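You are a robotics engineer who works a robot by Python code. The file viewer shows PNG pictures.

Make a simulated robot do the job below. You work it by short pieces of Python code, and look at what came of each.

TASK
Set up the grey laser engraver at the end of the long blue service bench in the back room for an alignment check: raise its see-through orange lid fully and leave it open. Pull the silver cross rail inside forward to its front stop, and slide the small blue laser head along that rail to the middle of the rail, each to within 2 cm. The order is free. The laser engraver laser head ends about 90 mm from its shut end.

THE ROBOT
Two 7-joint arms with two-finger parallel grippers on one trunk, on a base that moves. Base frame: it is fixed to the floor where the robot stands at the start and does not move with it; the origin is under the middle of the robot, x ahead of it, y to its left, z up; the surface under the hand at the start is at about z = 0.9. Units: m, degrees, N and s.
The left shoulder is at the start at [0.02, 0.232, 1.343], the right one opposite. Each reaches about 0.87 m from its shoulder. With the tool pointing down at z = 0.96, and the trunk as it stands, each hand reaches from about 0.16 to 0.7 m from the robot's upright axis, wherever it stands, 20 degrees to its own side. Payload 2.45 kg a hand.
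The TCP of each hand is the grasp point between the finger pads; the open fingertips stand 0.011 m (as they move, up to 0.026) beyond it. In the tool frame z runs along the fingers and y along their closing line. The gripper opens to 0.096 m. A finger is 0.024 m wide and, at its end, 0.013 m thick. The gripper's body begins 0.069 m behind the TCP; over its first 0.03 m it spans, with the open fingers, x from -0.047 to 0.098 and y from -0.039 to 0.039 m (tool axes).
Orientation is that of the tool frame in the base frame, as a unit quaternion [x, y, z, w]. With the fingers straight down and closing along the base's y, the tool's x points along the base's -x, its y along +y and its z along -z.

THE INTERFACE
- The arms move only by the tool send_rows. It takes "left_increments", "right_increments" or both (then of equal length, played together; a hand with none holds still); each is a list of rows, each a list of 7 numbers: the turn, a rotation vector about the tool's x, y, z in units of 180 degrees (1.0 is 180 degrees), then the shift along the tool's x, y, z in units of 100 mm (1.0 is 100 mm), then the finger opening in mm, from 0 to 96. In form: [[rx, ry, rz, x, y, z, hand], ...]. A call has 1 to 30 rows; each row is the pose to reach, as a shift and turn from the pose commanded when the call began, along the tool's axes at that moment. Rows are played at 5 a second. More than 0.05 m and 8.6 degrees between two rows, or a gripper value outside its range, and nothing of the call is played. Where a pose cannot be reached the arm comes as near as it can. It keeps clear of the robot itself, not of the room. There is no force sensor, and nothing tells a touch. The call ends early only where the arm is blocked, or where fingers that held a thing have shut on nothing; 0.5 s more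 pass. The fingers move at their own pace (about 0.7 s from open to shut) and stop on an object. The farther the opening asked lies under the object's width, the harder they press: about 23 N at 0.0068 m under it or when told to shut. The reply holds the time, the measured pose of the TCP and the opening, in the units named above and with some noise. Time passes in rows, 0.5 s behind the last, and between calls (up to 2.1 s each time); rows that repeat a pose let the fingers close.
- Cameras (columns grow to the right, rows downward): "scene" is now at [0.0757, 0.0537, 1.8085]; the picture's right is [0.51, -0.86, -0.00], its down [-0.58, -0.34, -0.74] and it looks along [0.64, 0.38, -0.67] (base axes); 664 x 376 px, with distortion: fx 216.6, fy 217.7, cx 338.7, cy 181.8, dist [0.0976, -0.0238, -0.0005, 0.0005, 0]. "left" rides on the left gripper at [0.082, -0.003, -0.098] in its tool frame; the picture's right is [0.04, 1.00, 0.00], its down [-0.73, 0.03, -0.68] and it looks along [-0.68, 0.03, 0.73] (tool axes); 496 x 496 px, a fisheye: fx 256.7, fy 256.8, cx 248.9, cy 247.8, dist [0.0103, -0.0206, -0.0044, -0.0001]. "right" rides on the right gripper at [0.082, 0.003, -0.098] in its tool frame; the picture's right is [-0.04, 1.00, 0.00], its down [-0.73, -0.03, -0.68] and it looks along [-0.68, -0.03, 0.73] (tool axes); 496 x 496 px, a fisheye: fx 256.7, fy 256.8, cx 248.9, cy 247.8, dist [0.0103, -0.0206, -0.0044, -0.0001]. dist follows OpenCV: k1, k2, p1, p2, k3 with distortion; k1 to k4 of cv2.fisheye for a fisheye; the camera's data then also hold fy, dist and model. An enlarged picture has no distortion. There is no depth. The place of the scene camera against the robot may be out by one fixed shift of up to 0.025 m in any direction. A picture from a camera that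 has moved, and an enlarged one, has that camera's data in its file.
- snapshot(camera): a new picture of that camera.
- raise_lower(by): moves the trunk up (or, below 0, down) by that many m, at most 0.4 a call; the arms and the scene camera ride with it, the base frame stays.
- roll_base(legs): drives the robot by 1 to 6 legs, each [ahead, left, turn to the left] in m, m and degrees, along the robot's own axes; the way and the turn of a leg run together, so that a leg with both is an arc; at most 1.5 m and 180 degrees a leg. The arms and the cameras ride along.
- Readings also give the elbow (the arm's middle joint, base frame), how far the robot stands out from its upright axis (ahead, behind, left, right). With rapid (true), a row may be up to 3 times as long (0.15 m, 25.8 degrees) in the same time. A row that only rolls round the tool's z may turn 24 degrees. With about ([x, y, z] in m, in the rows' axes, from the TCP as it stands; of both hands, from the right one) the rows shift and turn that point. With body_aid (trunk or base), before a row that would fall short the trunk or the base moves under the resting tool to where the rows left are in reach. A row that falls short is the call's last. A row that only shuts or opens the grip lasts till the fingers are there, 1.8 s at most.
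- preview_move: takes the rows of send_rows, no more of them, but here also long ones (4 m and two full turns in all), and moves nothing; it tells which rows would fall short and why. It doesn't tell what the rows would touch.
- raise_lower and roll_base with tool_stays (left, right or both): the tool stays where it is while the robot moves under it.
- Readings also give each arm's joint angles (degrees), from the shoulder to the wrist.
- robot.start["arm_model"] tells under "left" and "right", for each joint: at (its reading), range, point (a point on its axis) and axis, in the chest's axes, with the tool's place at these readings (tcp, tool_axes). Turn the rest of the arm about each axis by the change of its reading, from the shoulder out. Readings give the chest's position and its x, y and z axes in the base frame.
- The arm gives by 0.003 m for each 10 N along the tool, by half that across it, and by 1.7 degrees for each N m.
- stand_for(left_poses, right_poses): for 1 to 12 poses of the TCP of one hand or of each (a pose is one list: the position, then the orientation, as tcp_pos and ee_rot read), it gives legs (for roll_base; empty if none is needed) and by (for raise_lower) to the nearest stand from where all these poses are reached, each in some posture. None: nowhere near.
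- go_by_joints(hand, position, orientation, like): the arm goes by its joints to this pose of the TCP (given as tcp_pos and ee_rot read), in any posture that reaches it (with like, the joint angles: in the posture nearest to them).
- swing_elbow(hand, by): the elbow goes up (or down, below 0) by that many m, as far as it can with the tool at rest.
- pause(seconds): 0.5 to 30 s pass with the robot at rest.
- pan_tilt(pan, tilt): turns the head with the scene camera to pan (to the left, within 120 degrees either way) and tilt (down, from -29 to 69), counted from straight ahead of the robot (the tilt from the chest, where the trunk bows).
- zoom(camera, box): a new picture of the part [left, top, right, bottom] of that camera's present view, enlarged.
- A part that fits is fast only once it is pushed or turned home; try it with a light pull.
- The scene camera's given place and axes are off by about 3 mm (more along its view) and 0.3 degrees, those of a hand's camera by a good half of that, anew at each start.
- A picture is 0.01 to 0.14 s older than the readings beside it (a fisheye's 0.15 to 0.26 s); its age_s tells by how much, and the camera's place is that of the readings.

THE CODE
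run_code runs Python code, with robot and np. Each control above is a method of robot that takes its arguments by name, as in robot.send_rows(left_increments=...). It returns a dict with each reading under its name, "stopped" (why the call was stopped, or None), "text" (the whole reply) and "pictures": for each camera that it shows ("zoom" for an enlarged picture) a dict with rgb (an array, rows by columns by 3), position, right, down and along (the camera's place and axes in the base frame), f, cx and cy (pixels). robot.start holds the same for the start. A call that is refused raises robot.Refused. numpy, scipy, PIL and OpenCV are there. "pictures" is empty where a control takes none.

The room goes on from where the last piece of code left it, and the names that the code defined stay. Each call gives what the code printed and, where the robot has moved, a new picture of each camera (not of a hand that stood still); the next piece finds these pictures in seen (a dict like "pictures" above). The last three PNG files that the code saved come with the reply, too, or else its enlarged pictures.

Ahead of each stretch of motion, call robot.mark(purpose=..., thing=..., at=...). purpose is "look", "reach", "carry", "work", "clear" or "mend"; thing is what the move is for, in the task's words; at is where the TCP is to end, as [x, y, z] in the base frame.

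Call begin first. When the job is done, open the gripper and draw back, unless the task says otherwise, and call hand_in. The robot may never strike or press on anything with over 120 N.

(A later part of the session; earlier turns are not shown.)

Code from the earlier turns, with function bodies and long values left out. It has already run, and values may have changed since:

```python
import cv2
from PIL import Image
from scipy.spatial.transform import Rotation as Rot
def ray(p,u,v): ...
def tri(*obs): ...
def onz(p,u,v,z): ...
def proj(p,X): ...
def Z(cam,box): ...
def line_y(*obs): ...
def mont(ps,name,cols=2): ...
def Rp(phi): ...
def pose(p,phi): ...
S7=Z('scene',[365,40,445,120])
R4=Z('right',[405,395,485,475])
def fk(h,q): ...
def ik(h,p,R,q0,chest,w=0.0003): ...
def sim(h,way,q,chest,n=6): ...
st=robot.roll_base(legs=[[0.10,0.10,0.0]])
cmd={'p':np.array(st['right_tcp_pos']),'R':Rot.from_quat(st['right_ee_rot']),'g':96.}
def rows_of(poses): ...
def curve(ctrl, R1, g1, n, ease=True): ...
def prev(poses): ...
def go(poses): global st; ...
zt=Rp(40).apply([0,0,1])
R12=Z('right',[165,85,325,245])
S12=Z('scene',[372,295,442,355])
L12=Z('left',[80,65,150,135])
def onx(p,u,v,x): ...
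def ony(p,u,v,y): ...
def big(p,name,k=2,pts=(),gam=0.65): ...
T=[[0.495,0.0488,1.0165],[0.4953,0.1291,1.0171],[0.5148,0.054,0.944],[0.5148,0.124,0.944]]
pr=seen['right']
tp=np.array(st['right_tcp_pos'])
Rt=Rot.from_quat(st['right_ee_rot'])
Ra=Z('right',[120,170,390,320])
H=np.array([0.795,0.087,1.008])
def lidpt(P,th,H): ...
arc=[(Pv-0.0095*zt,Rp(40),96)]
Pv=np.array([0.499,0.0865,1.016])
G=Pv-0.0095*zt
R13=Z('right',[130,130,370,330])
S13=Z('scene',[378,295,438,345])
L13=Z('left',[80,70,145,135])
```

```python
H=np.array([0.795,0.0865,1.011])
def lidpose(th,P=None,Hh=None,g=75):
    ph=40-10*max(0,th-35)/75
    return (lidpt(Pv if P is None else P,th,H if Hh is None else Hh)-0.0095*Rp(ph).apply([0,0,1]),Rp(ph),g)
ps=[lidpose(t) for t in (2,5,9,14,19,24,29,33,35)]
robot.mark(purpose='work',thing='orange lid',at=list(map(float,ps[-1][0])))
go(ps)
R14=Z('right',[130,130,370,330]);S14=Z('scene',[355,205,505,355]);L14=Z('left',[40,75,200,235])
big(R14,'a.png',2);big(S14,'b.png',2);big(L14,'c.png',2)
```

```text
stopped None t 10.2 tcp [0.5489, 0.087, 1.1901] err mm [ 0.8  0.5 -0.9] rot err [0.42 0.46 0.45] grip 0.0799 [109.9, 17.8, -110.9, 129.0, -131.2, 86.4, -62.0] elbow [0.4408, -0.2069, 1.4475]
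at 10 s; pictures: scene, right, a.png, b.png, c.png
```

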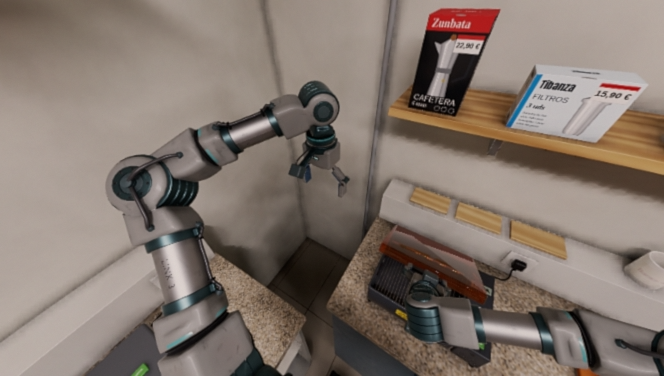

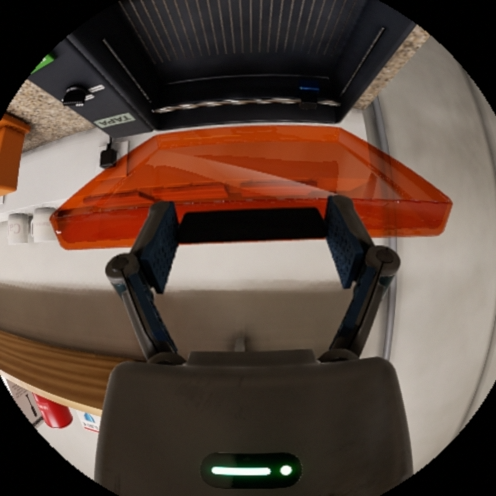

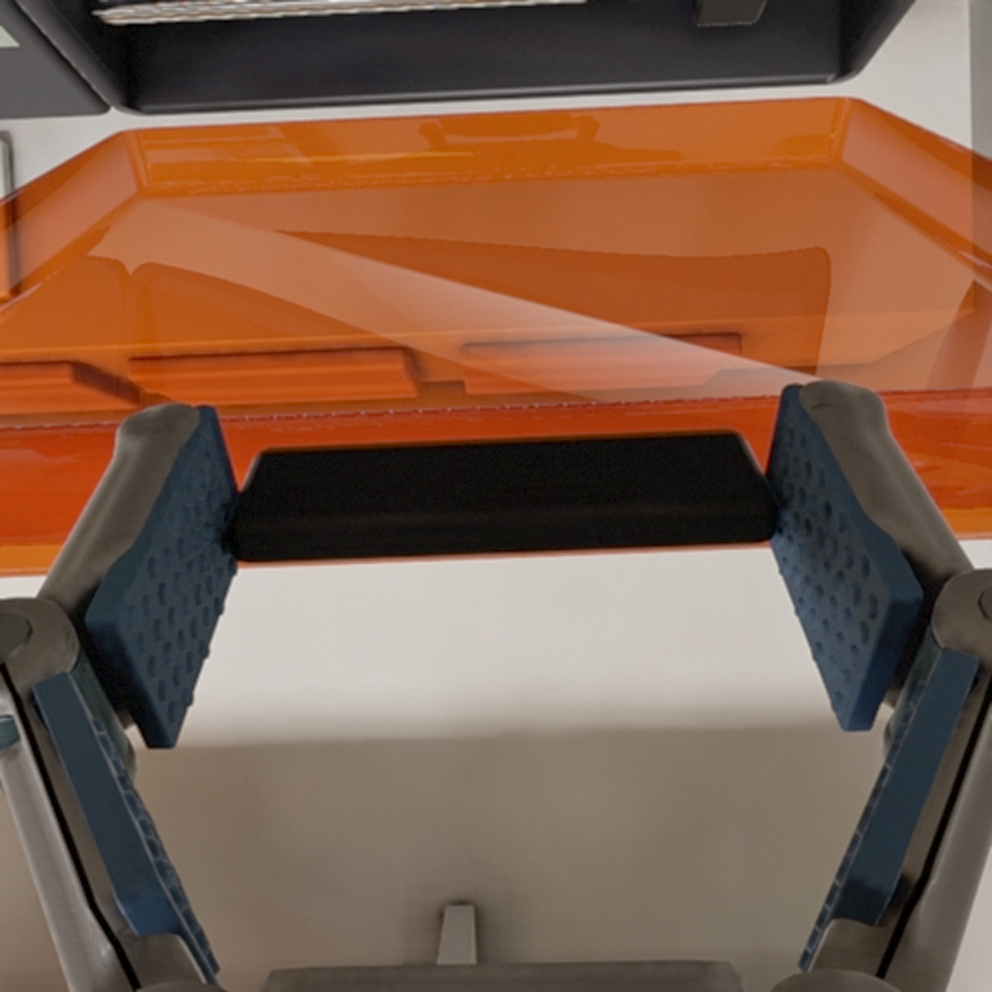

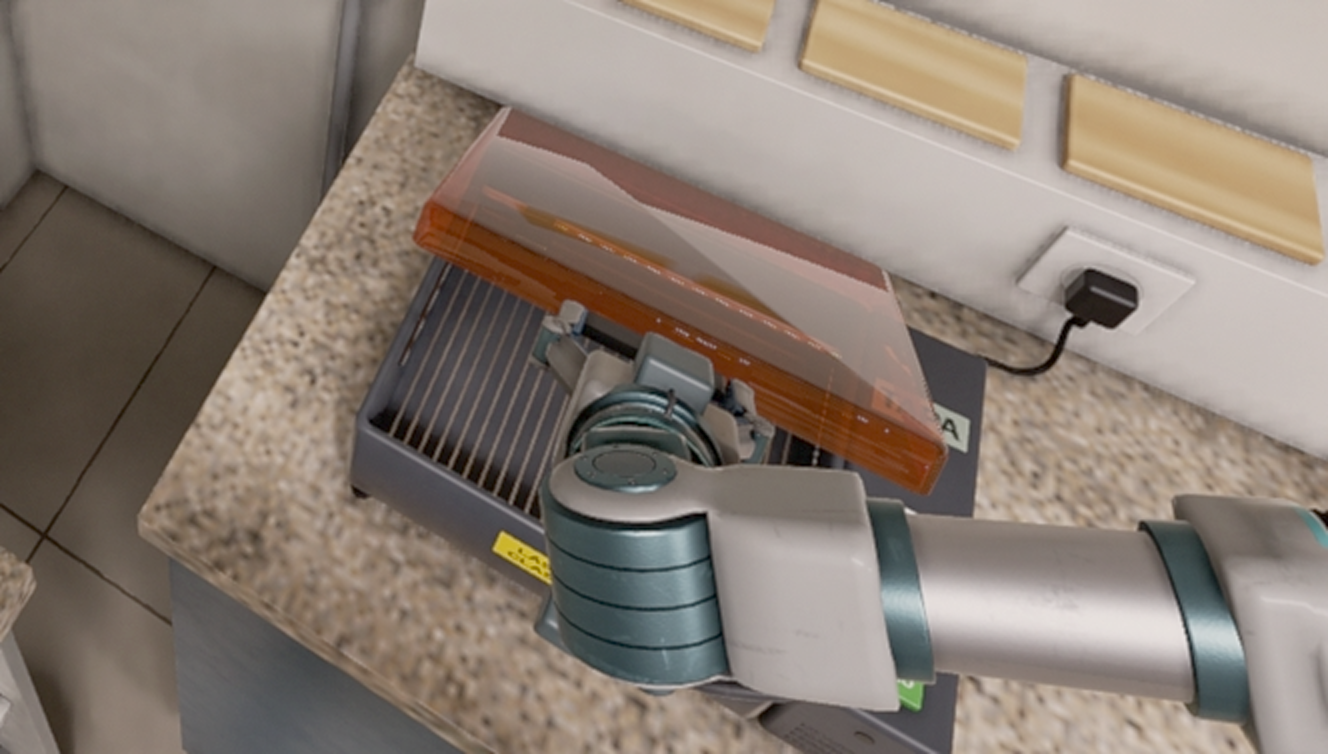

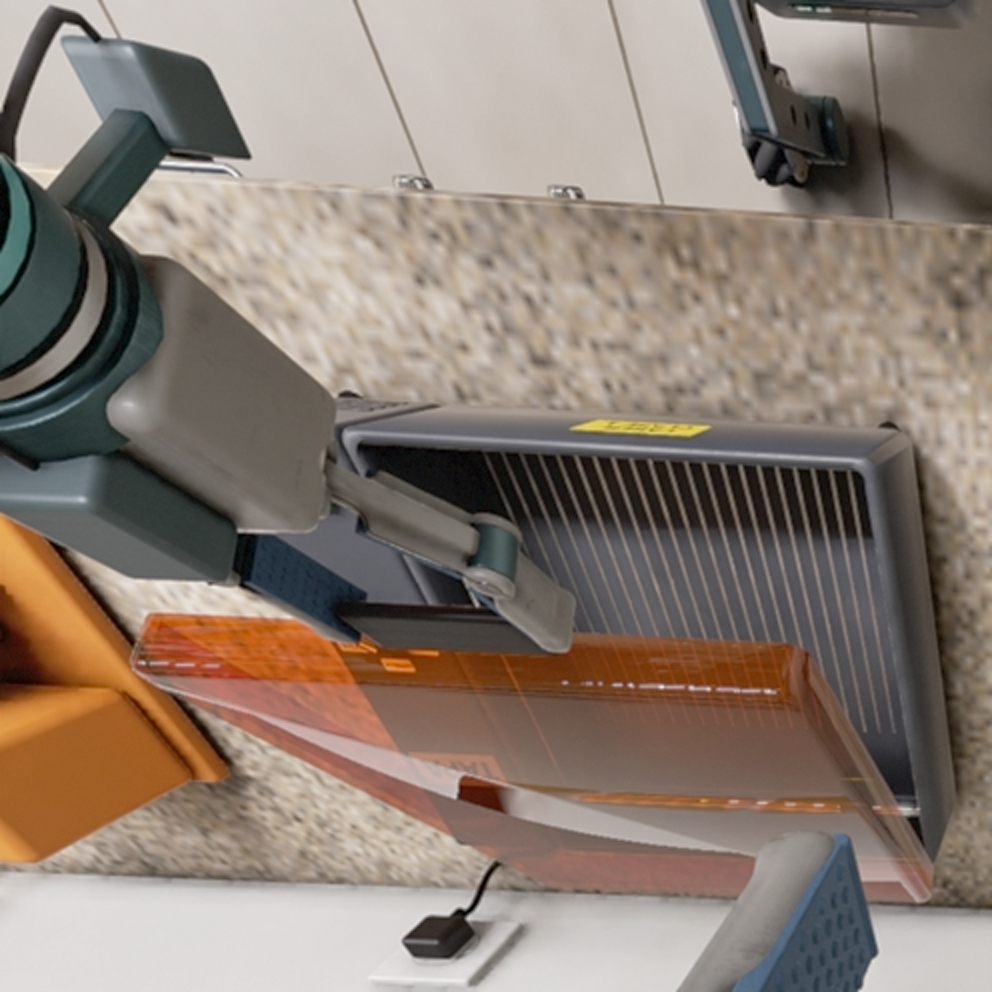

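```python
R15=Z('right',[290,65,380,155]);R16=Z('right',[110,75,200,165]);L15=Z('left',[75,150,135,210]);L16=Z('left',[150,165,210,225])
R17=Z('right',[400,175,470,245]);R18=Z('right',[35,190,105,260])
mont([R16,R15],'a.png');mont([L15,L16],'b.png');mont([R18,R17],'c.png')
st35=st
```

```text
at 10 s; pictures: a.png, b.png, c.png
```

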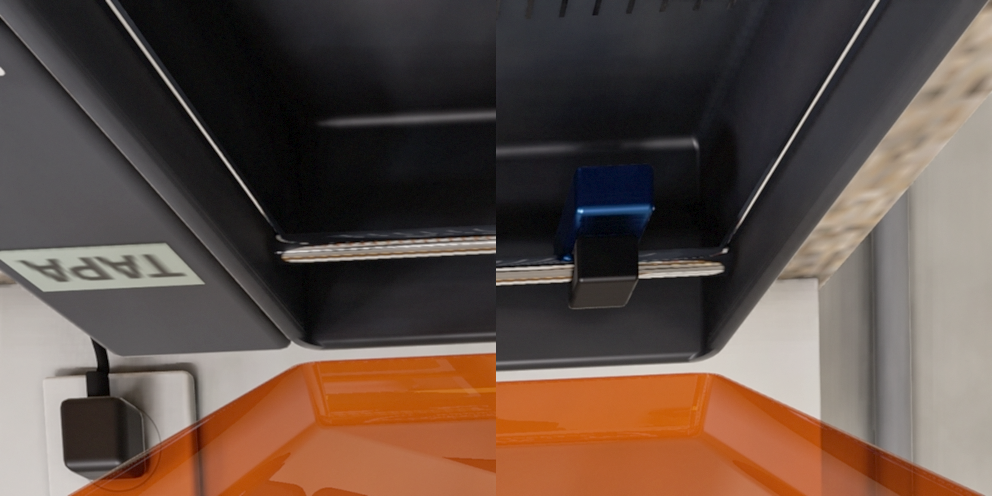

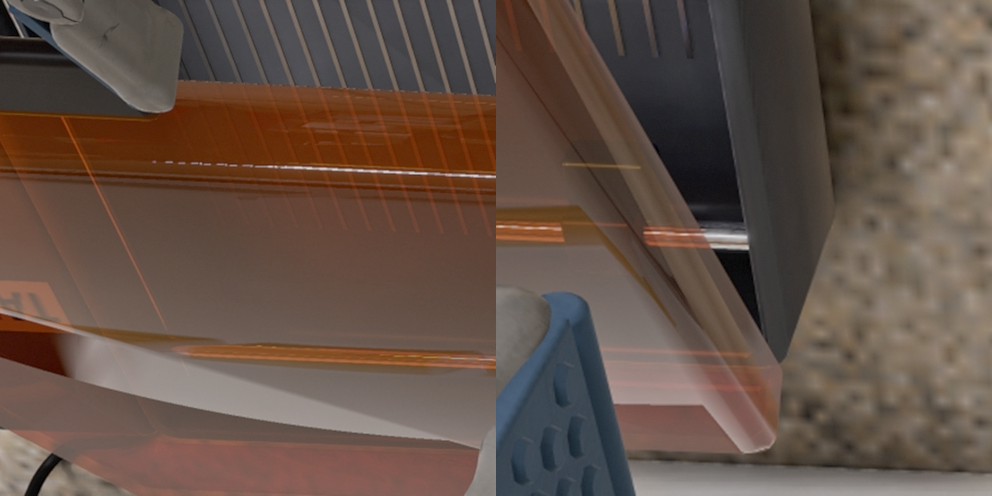

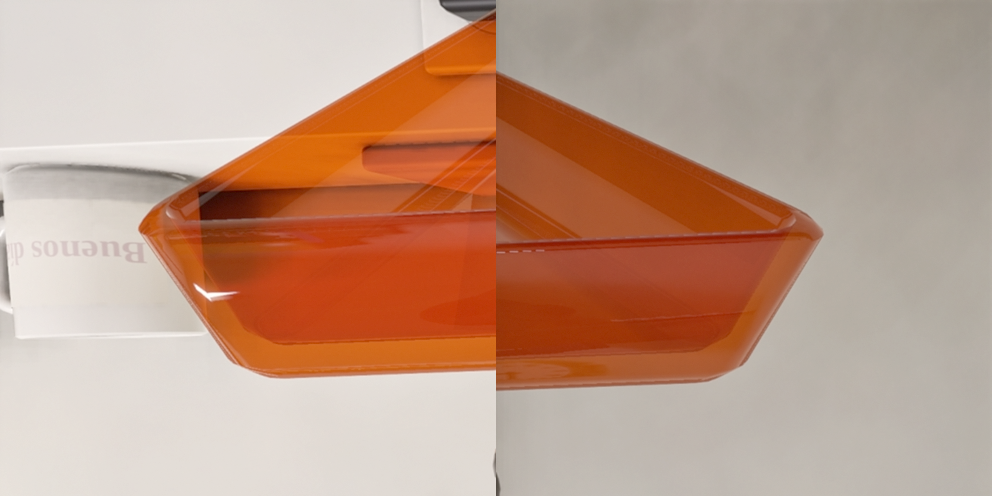

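```python
print('front bottom',line_y((R17,150,236),(L15,350,88)),line_y((R14,250,203),(L15,200,81)))
print('front top',line_y((R17,100,385),(L15,350,172)))
print('tab tip bottom',line_y((R14,250,254),(L15,30,39)),'tab tip top',line_y((R14,250,276),(L15,30,60)))
print('side bottom edge y+',ony(R15,226,378,0.2365),ony(R15,496,490,0.2365),ony(R17,0,72,0.2365),ony(R17,310,212,0.2365))
print('side bottom edge y-',ony(R16,298,365,-0.0635),ony(R16,68,496,-0.0635),ony(R18,496,8,-0.0635),ony(R18,155,207,-0.0635))
print('back bottom',line_y((R15,100,377),(L16,283,370)),tri((R15,224,376),(L16,284,370)))
print('body back top',line_y((R15,100,366),(L16,283,362)),onz(R15,100,366,1.006),onz(R16,400,346,1.006))
print('back top',line_y((R15,100,445),(L16,200,451)),ony(L16,278,445,0.2365))
print('head front top edge',tri((R15,80,211),(L16,66,164)),tri((R15,158,209),(L16,143,167)))
print('rail',line_y((R15,40,276),(L16,30,233)))
print('label',onx(L14,711/2,426/2,0.5145))
tp=np.array(st['right_tcp_pos']);Rt=Rot.from_quat(st['right_ee_rot'])
for nm,P,pts in(('before',R13,((227,503),(779,482))),('after',R14,((231,541),(777,521)))):
    (o,a),(o,b)=[ray(P,u/2,v/2) for u,v in pts]
    a=a/np.hypot(a[0],a[2]);b=b/np.hypot(b[0],b[2]);s=0.080/(b[1]-a[1]);print(nm,(o+s*(a+b)/2).round(4))
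```

```text
front bottom [0.56156938 1.17104373] [0.56146217 1.17085251]
front top [0.57555449 1.19404587]
tab tip bottom [0.54682842 1.18694896] tab tip top [0.54997586 1.19302494]
side bottom edge y+ [0.794  0.2365 1.0217] [0.6297 0.2365 1.127 ] [0.6526 0.2365 1.1144] [0.5733 0.2365 1.1665]
side bottom edge y- [ 0.793  -0.0635  1.0192] [ 0.6423 -0.0635  1.1197] [ 0.6621 -0.0635  1.1062] [ 0.5729 -0.0635  1.1664]
back bottom [0.78178195 1.02424265] (array([0.7859, 0.2351, 1.0221]), [0.0031, 0.0031])
body back top [0.78169373 1.01966796] [0.8103 0.1854 1.006 ] [ 0.8083 -0.0233  1.006 ]
back top [0.80049761 1.04566874] [0.8015 0.2365 1.0395]
head front top edge (array([0.7334, 0.1631, 0.9838]), [0.0031, 0.0031]) (array([0.7312, 0.1902, 0.9868]), [0.0022, 0.0022])
rail [0.7471296  1.00102584]
label [0.5145 0.1214 0.9411]
before [0.4967 0.0888 1.0171]
after [0.5549 0.0879 1.19  ]
at 10 s; pictures: none, as the robot has not moved
```

```python
H2=np.array([0.802,0.0865,1.0075]);off=np.array([-0.001,0,0.011])
P35=cmd['p']+cmd['R'].apply(off);TH0=34.6
def lidpose(th,g=75):
    ph=40-8*max(0,th-70)/40
    return (lidpt(P35,th-TH0,H2)-Rp(ph).apply(off),Rp(ph),g)
ps=[lidpose(t) for t in (37,41,46,51,56,61,66,70,73)]
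robot.mark(purpose='work',thing='orange lid',at=list(map(float,ps[-1][0])))
go(ps)
R19=Z('right',[130,130,370,330]);S19=Z('scene',[365,165,525,365]);L19=Z('left',[20,90,220,290])
big(R19,'a.png',2);big(S19,'b.png',2);big(L19,'c.png',2)
```

```text
stopped None t 12.5 tcp [0.713, 0.0857, 1.3002] err mm [ 1.9 -0.8 -4.4] rot err [0.26 0.95 0.25] grip 0.0799 [115.0, 18.4, -105.4, 96.4, -117.8, 70.6, -93.9] elbow [0.4295, -0.2093, 1.4755]
at 12 s; pictures: scene, right, a.png, b.png, c.png
```

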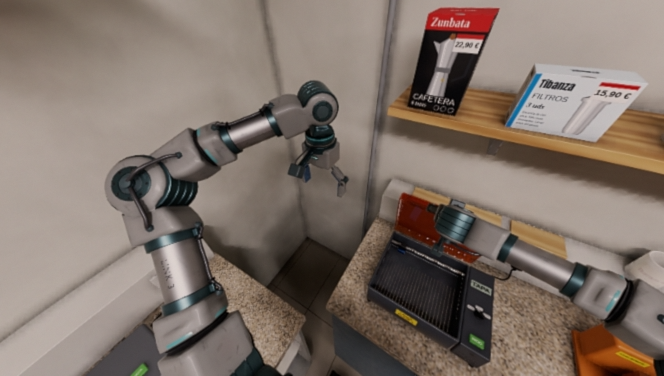

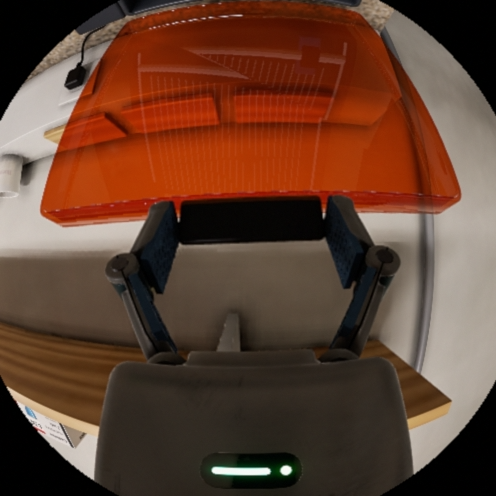

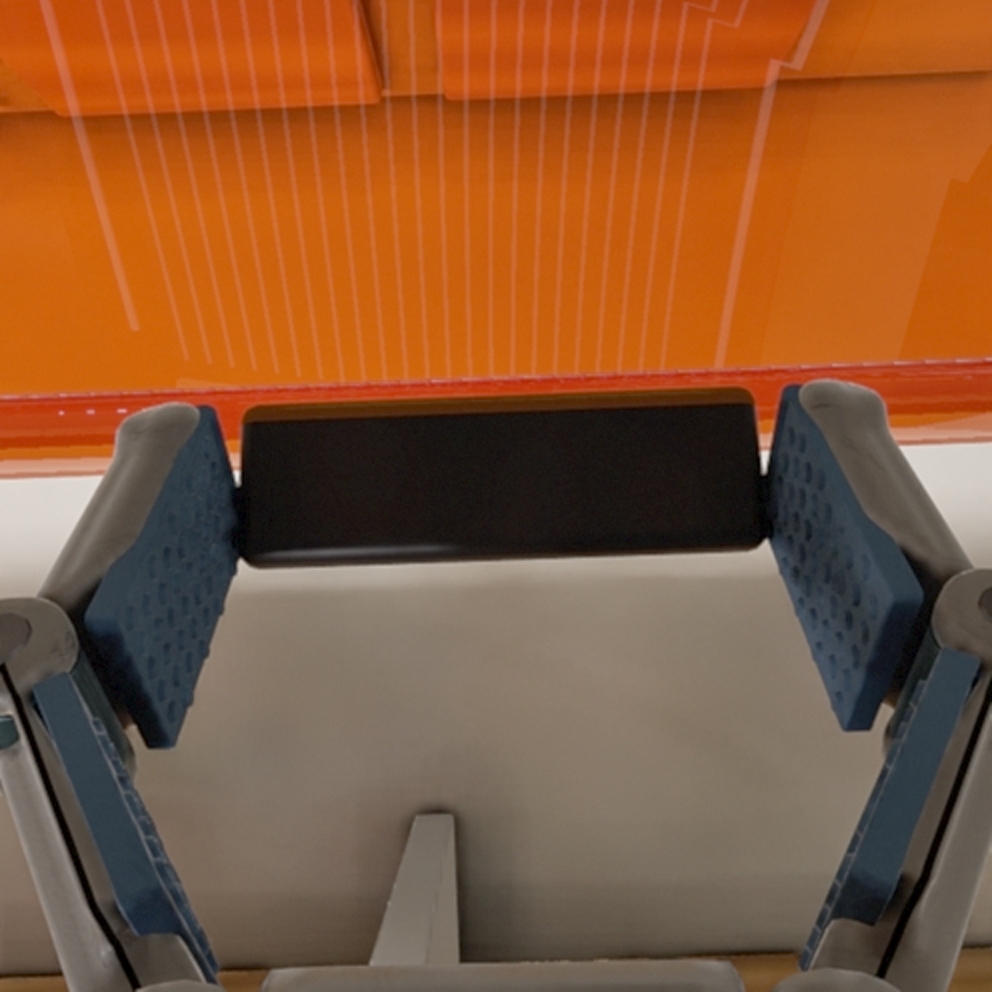

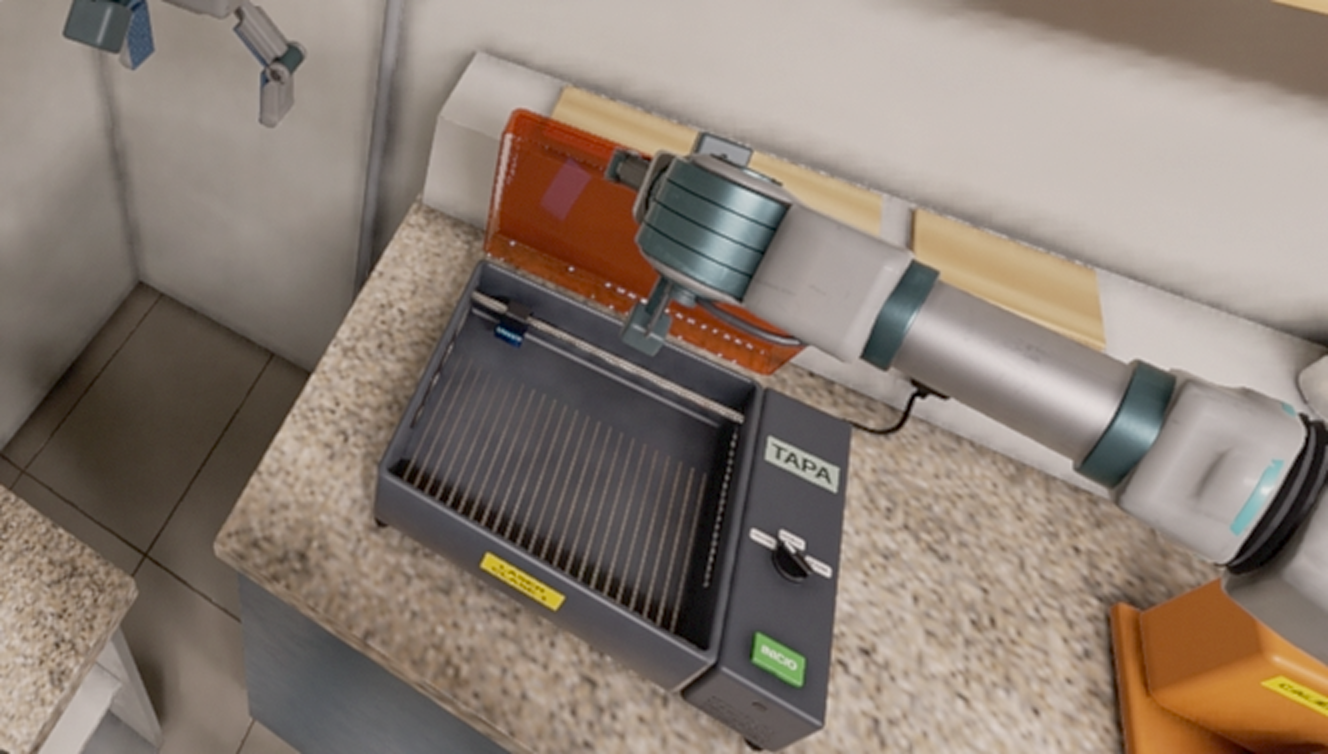

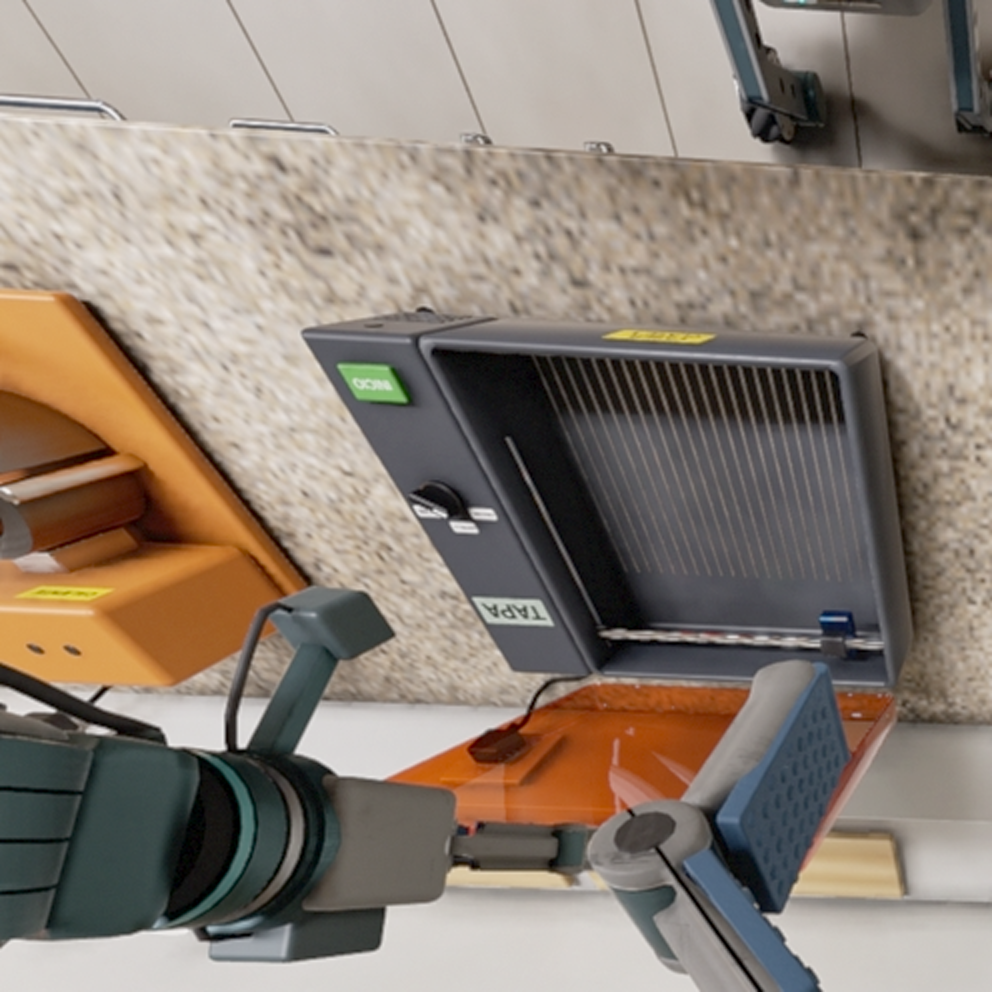

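```python
def pair(P,pts,w,k=2):
    (o,a),(o,b)=[ray(P,u/k,v/k) for u,v in pts]
    a=a/np.hypot(a[0],a[2]);b=b/np.hypot(b[0],b[2]);s=w/(b[1]-a[1]);return o+s*(a+b)/2
def intool(X): return Rot.from_quat(st['right_ee_rot']).inv().apply(X-np.array(st['right_tcp_pos'])).round(4)
X=pair(R19,((240,552),(768,532)),0.080);print('tip',X.round(4),intool(X))
X=pair(R19,((241,422),(755,403)),0.080);print('root',X.round(4),intool(X))
X=pair(R19,((214,406),(783,385)),0.080);print('pad corner',X.round(4),intool(X))
X=pair(R19,((174,747),(841,729)),0.080);print('pad rear top corner',X.round(4),intool(X))
pr=seen['right']
X=pair(pr,((41,210),(461,195)),0.30,1);print('lid front bottom',X.round(4),intool(X))
print('side edge',ony(pr,460,192,0.2365),ony(pr,380,40,0.2365),ony(pr,41,207,-0.0635),ony(pr,112,44,-0.0635))
print('rear edge',line_y((L19,350,343),(S19,280,147)), ony(L19,447,347,0.2365))
for p in ([0.4967,1.0171],[0.5549,1.19]): print(np.hypot(p[0]-0.802,p[1]-1.0075))
print(st['text'])
L20=Z('left',[150,175,210,235]);S20=Z('scene',[375,222,425,272]);R20=Z('right',[290,180,370,260])
big(L20,'a.png');big(S20,'b.png');big(R20,'c.png',gam=0.5)
```

```text
tip [0.7231 0.0866 1.3018] [-0.0077  0.0008  0.0067]
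root [0.7277 0.0863 1.2816] [0.0046 0.0005 0.0232]
pad corner [0.7141 0.0865 1.2811] [0.0138 0.0007 0.0132]
pad rear top corner [0.6936 0.0863 1.3251] [-0.0064  0.0008 -0.0309]
lid front bottom [0.7244 0.0856 1.2747] [ 0.012  -0.0003  0.0252]
side edge [0.7261 0.2365 1.2724] [0.7857 0.2365 1.0842] [ 0.7234 -0.0635  1.2727] [ 0.7836 -0.0635  1.0738]
rear edge [0.88568676 0.87879781] [0.7896 0.2365 1.0199]
0.30545089621737903
0.30718831357979753
time: 12.5
left_tcp_pos: [0.5086, 0.3941, 1.4435]
left_ee_rot: [-0.001, 1.0, -0.001, -0.002]
left_grip_width: 0.096
left_joint angles: [-28.3, 132.7, 58.0, 94.1, 129.5, -104.5, 40.4]
left_elbow: [0.2565, 0.5697, 1.5554]
right_tcp_pos: [0.713, 0.0857, 1.3002]
right_ee_rot: [-0.001, 0.908, 0.003, 0.42]
right_grip_width: 0.0799
right_joint angles: [115.0, 18.4, -105.4, 96.4, -117.8, 70.6, -93.9]
right_elbow: [0.4295, -0.2093, 1.4755]
right joints allow a turn about the tool's z of: [300.0, -90.0]
trunk travel left (down, up): [-0.51, 0.057]
robot x, y, heading: [0.104, 0.1052, 0.0]
stands out: [0.634, 0.295, 0.55, 0.379]
chest position: [0.1087, 0.1036, 1.341]
chest axes: [[1.0, 0.0003, -0.0076], [-0.0003, 1.0, -0.0014], [0.0076, 0.0014, 1.0]]
head pan, tilt: [30.4, 41.8]
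at 12 s; pictures: a.png, b.png, c.png
```

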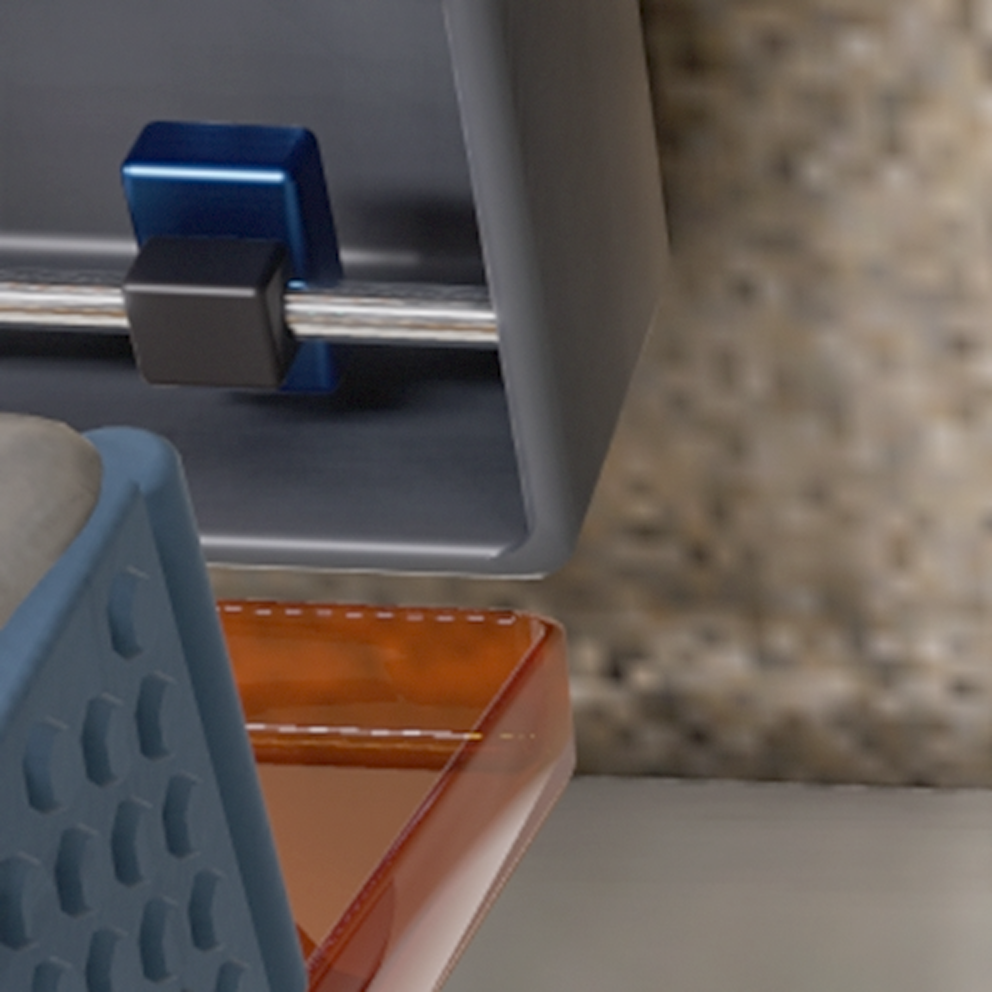

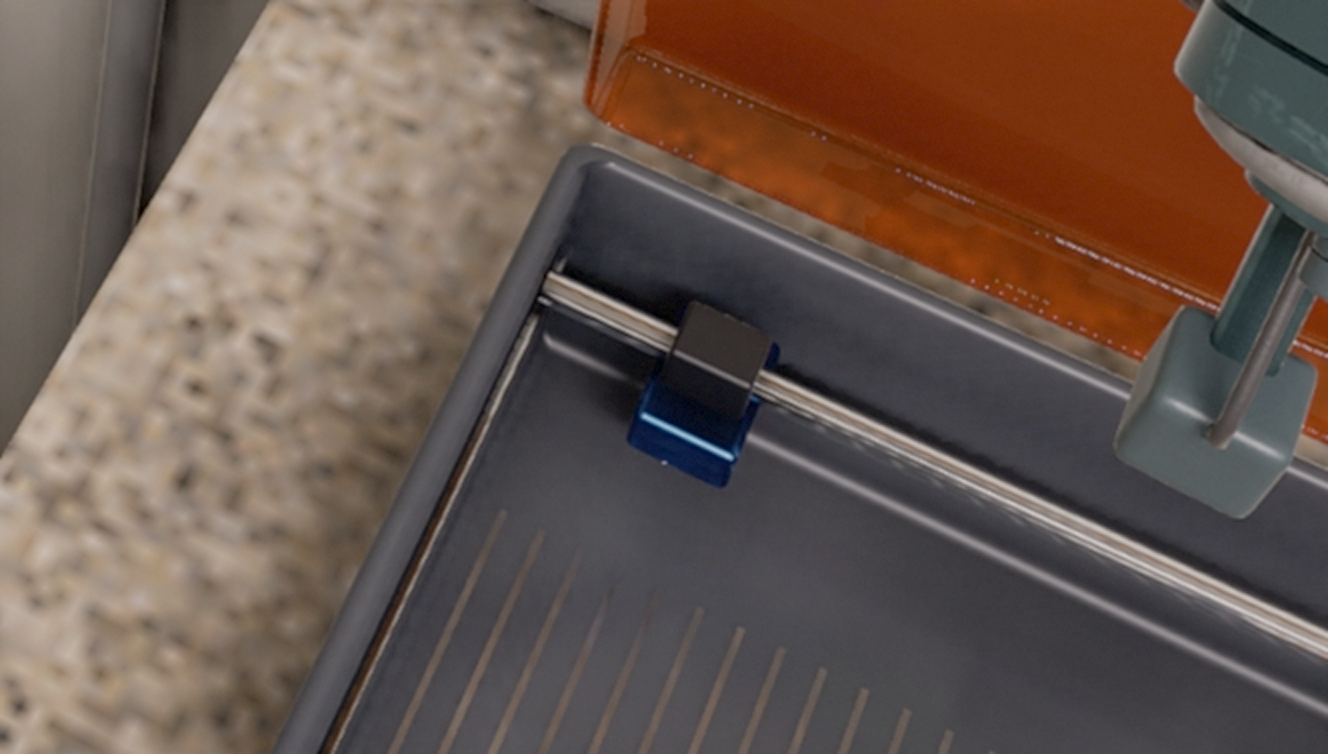

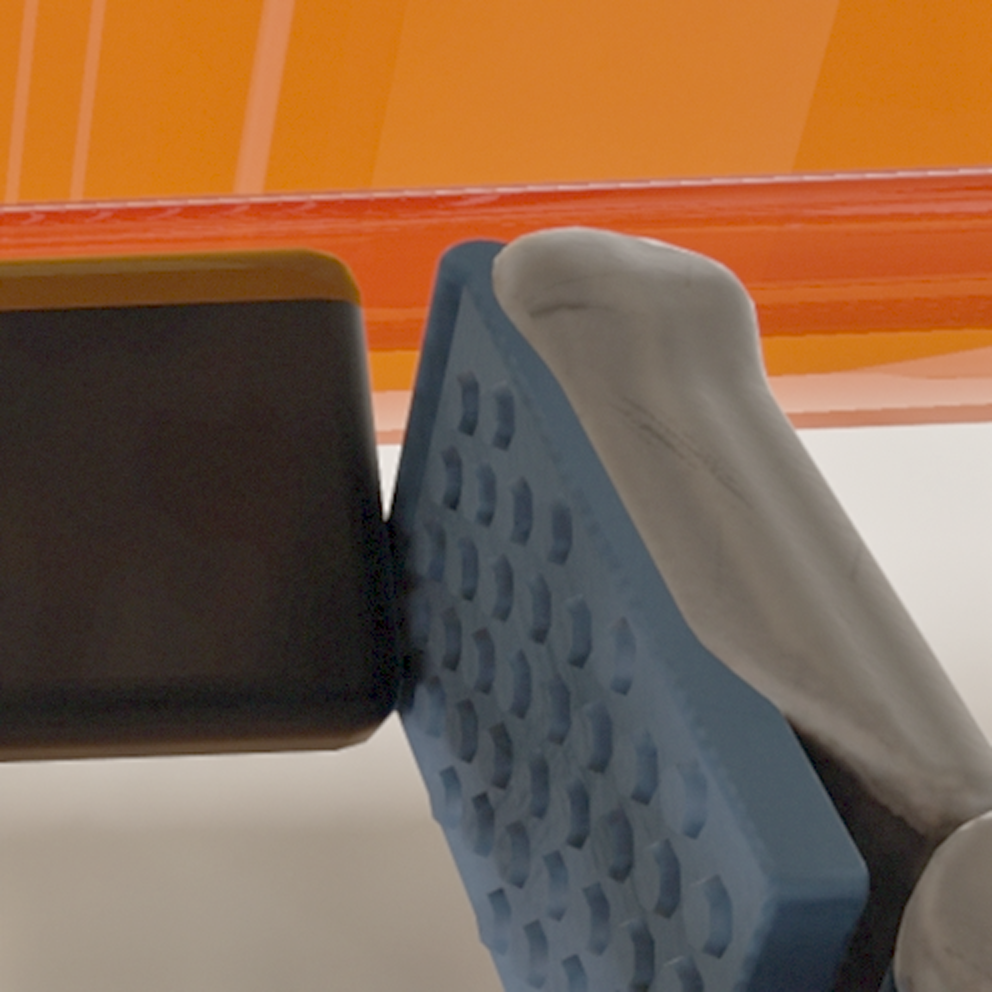

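```python
print('shelf',tri((pr,451,402),(R4,336,138),(S7,170,265)))
off=np.array([-0.006,0,0.011])
P73=np.array(st['right_tcp_pos'])+Rp(40).apply(off);P73[1]=0.0865
u=(P73-H2)/np.linalg.norm(P73-H2)
def lidpose(th,g=78.1): return (lidpt(P73,th-73,H2)-Rp(40).apply(off),Rp(40),g)
ps=[lidpose(t) for t in (74.5,77,80,82)]
robot.mark(purpose='work',thing='orange lid',at=list(map(float,ps[-1][0])))
go(ps)
R21=Z('right',[130,130,370,330]);big(R21,'a.png',2)
```

```text
shelf (array([0.7897, 0.3394, 1.519 ]), [0.0023, 0.0053, 0.0061])
stopped None t 13.8 tcp [0.7592, 0.0851, 1.3086] err mm [-0.1 -1.4 -0. ] rot err [0.06 0.2  0.15] grip 0.0799 [112.9, 15.2, -105.1, 84.3, -116.0, 66.8, -101.9] elbow [0.4369, -0.1925, 1.4672]
at 14 s; pictures: scene, right, a.png
```

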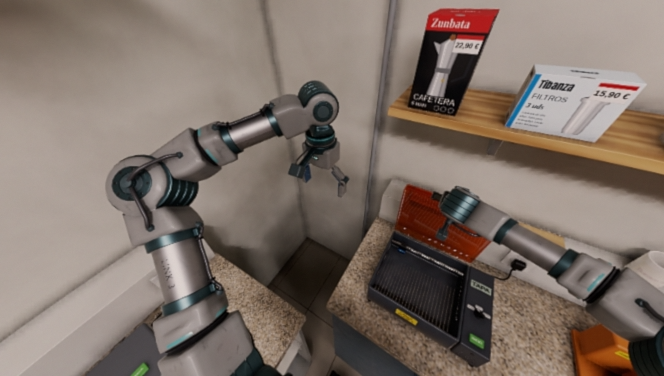

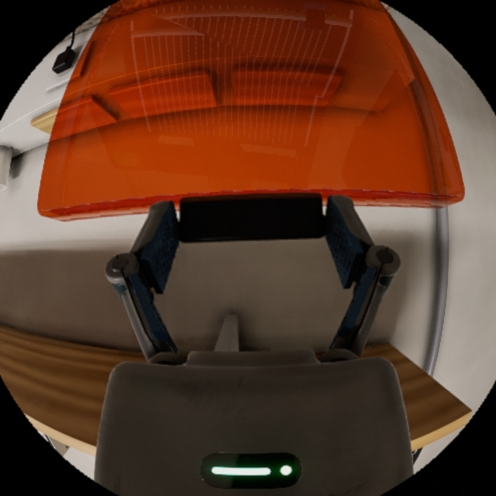

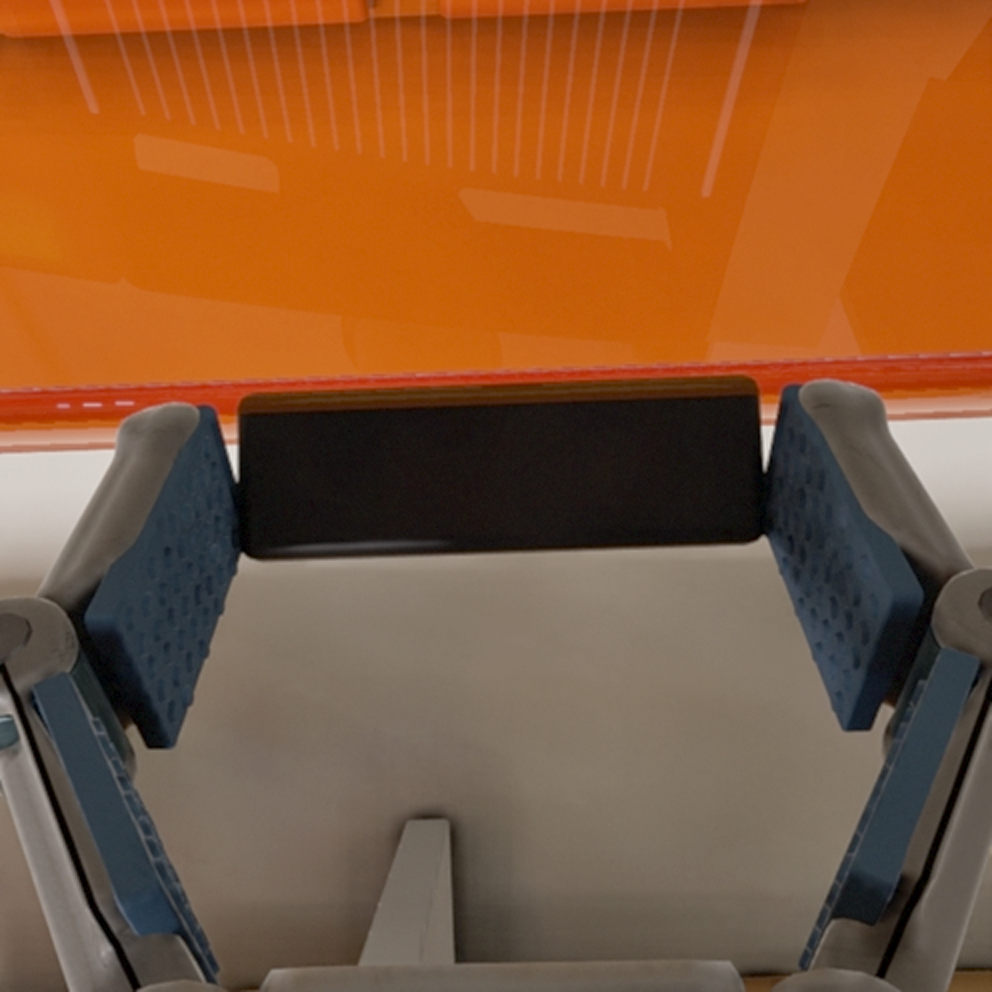

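```python
P73=P73-0.0015*u
ps=[lidpose(t) for t in (84,87,90,92.5,94)]
robot.mark(purpose='work',thing='orange lid',at=list(map(float,ps[-1][0])))
go(ps)
R22=Z('right',[130,130,370,330]);big(R22,'a.png',2)
```

```text
stopped None t 15.3 tcp [0.8158, 0.0845, 1.3089] err mm [-6.1 -2.   2. ] rot err [-0.06  0.61 -0.41] grip 0.0799 [109.1, 9.0, -104.5, 65.9, -112.7, 62.1, -113.2] elbow [0.449, -0.1523, 1.4469]
at 15 s; pictures: scene, right, a.png
```

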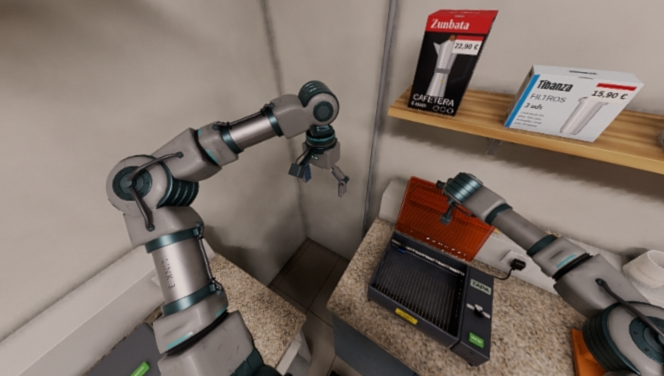

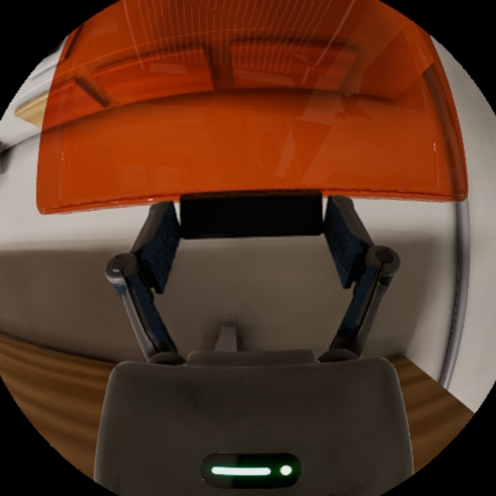

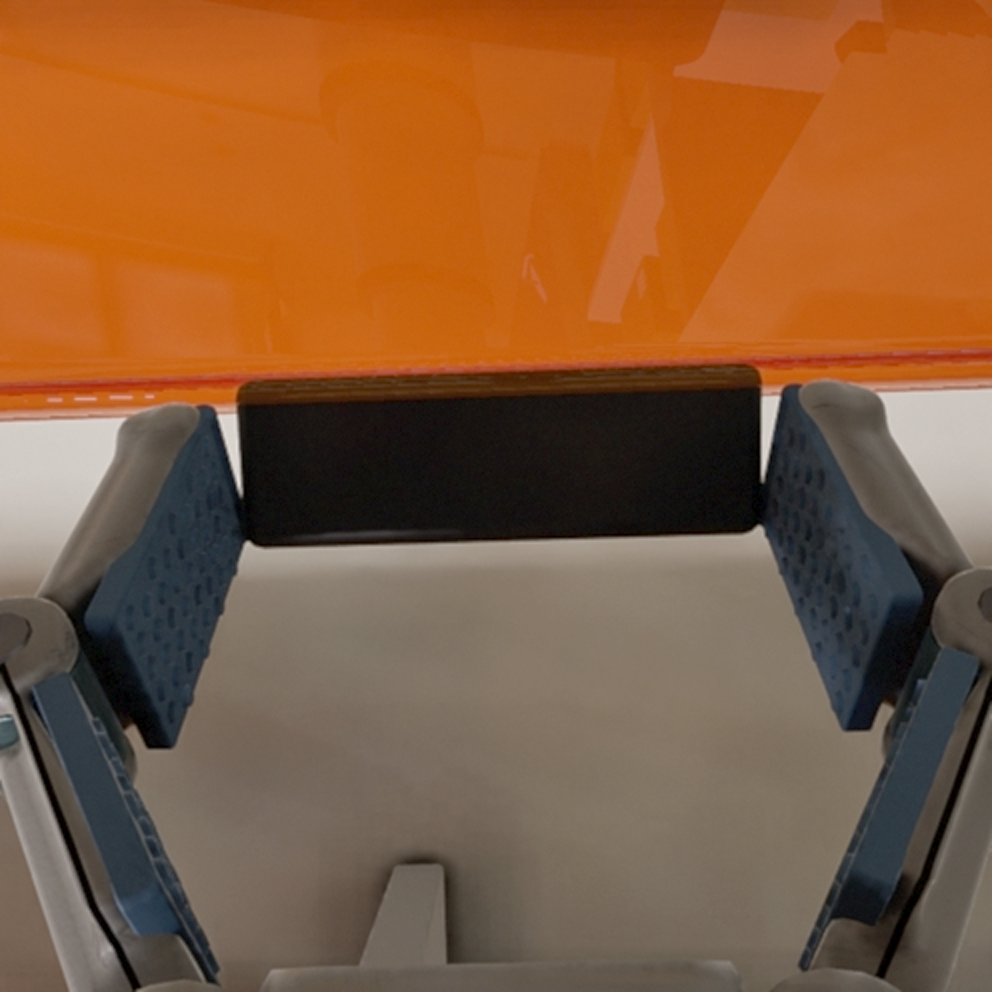

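```python
print(st['text'])
X=pair(R22,((246,535),(762,517)),0.080);print('tip',X.round(4),intool(X))
X=pair(R22,((237,405),(762,387)),0.080);print('root',X.round(4),intool(X))
pr=seen['right'];print(pr['position'],np.array(st['right_tcp_pos'])+Rot.from_quat(st['right_ee_rot']).apply([0.082,0.003,-0.098]))
X=pair(pr,((38,211),(468,197)),0.30,1);print('lid front bottom',X.round(4),intool(X))
print(proj(robot.snapshot(camera='left')['pictures']['left'],st['right_tcp_pos']))
L22=Z('left',[85,255,165,335]);S22=Z('scene',[385,160,505,280]);R23=Z('right',[290,170,370,250])
big(L22,'a.png');big(S22,'b.png');big(R23,'c.png',gam=0.5)
```

```text
time: 15.3
left_tcp_pos: [0.5052, 0.3915, 1.4466]
left_ee_rot: [-0.001, 1.0, -0.001, -0.001]
left_grip_width: 0.096
left_joint angles: [-28.6, 132.9, 58.0, 93.8, 129.4, -104.4, 40.2]
left_elbow: [0.2545, 0.5678, 1.5598]
right_tcp_pos: [0.8158, 0.0845, 1.3089]
right_ee_rot: [0.003, 0.909, -0.002, 0.418]
right_grip_width: 0.0799
right_joint angles: [109.1, 9.0, -104.5, 65.9, -112.7, 62.1, -113.2]
right_elbow: [0.449, -0.1523, 1.4469]
right joints allow a turn about the tool's z of: [310.0, -60.0]
trunk travel left (down, up): [-0.51, 0.057]
robot x, y, heading: [0.1039, 0.1051, 0.0]
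stands out: [0.737, 0.296, 0.548, 0.333]
chest position: [0.1033, 0.1029, 1.3408]
chest axes: [[1.0, 0.0002, -0.0029], [-0.0002, 1.0, -0.0008], [0.0029, 0.0008, 1.0]]
head pan, tilt: [30.4, 41.8]
tip [0.8295 0.0873 1.3093] [-0.0092  0.0029  0.0101]
root [0.8278 0.0872 1.2896] [0.0069 0.0028 0.0217]
[0.6891 0.0899 1.312 ] [0.68805278 0.08841123 1.31043338]
lid front bottom [0.8219 0.0867 1.2864] [0.0131 0.0022 0.0193]
[ 87.40520553 307.43620243]
at 15 s; pictures: a.png, b.png, c.png
```

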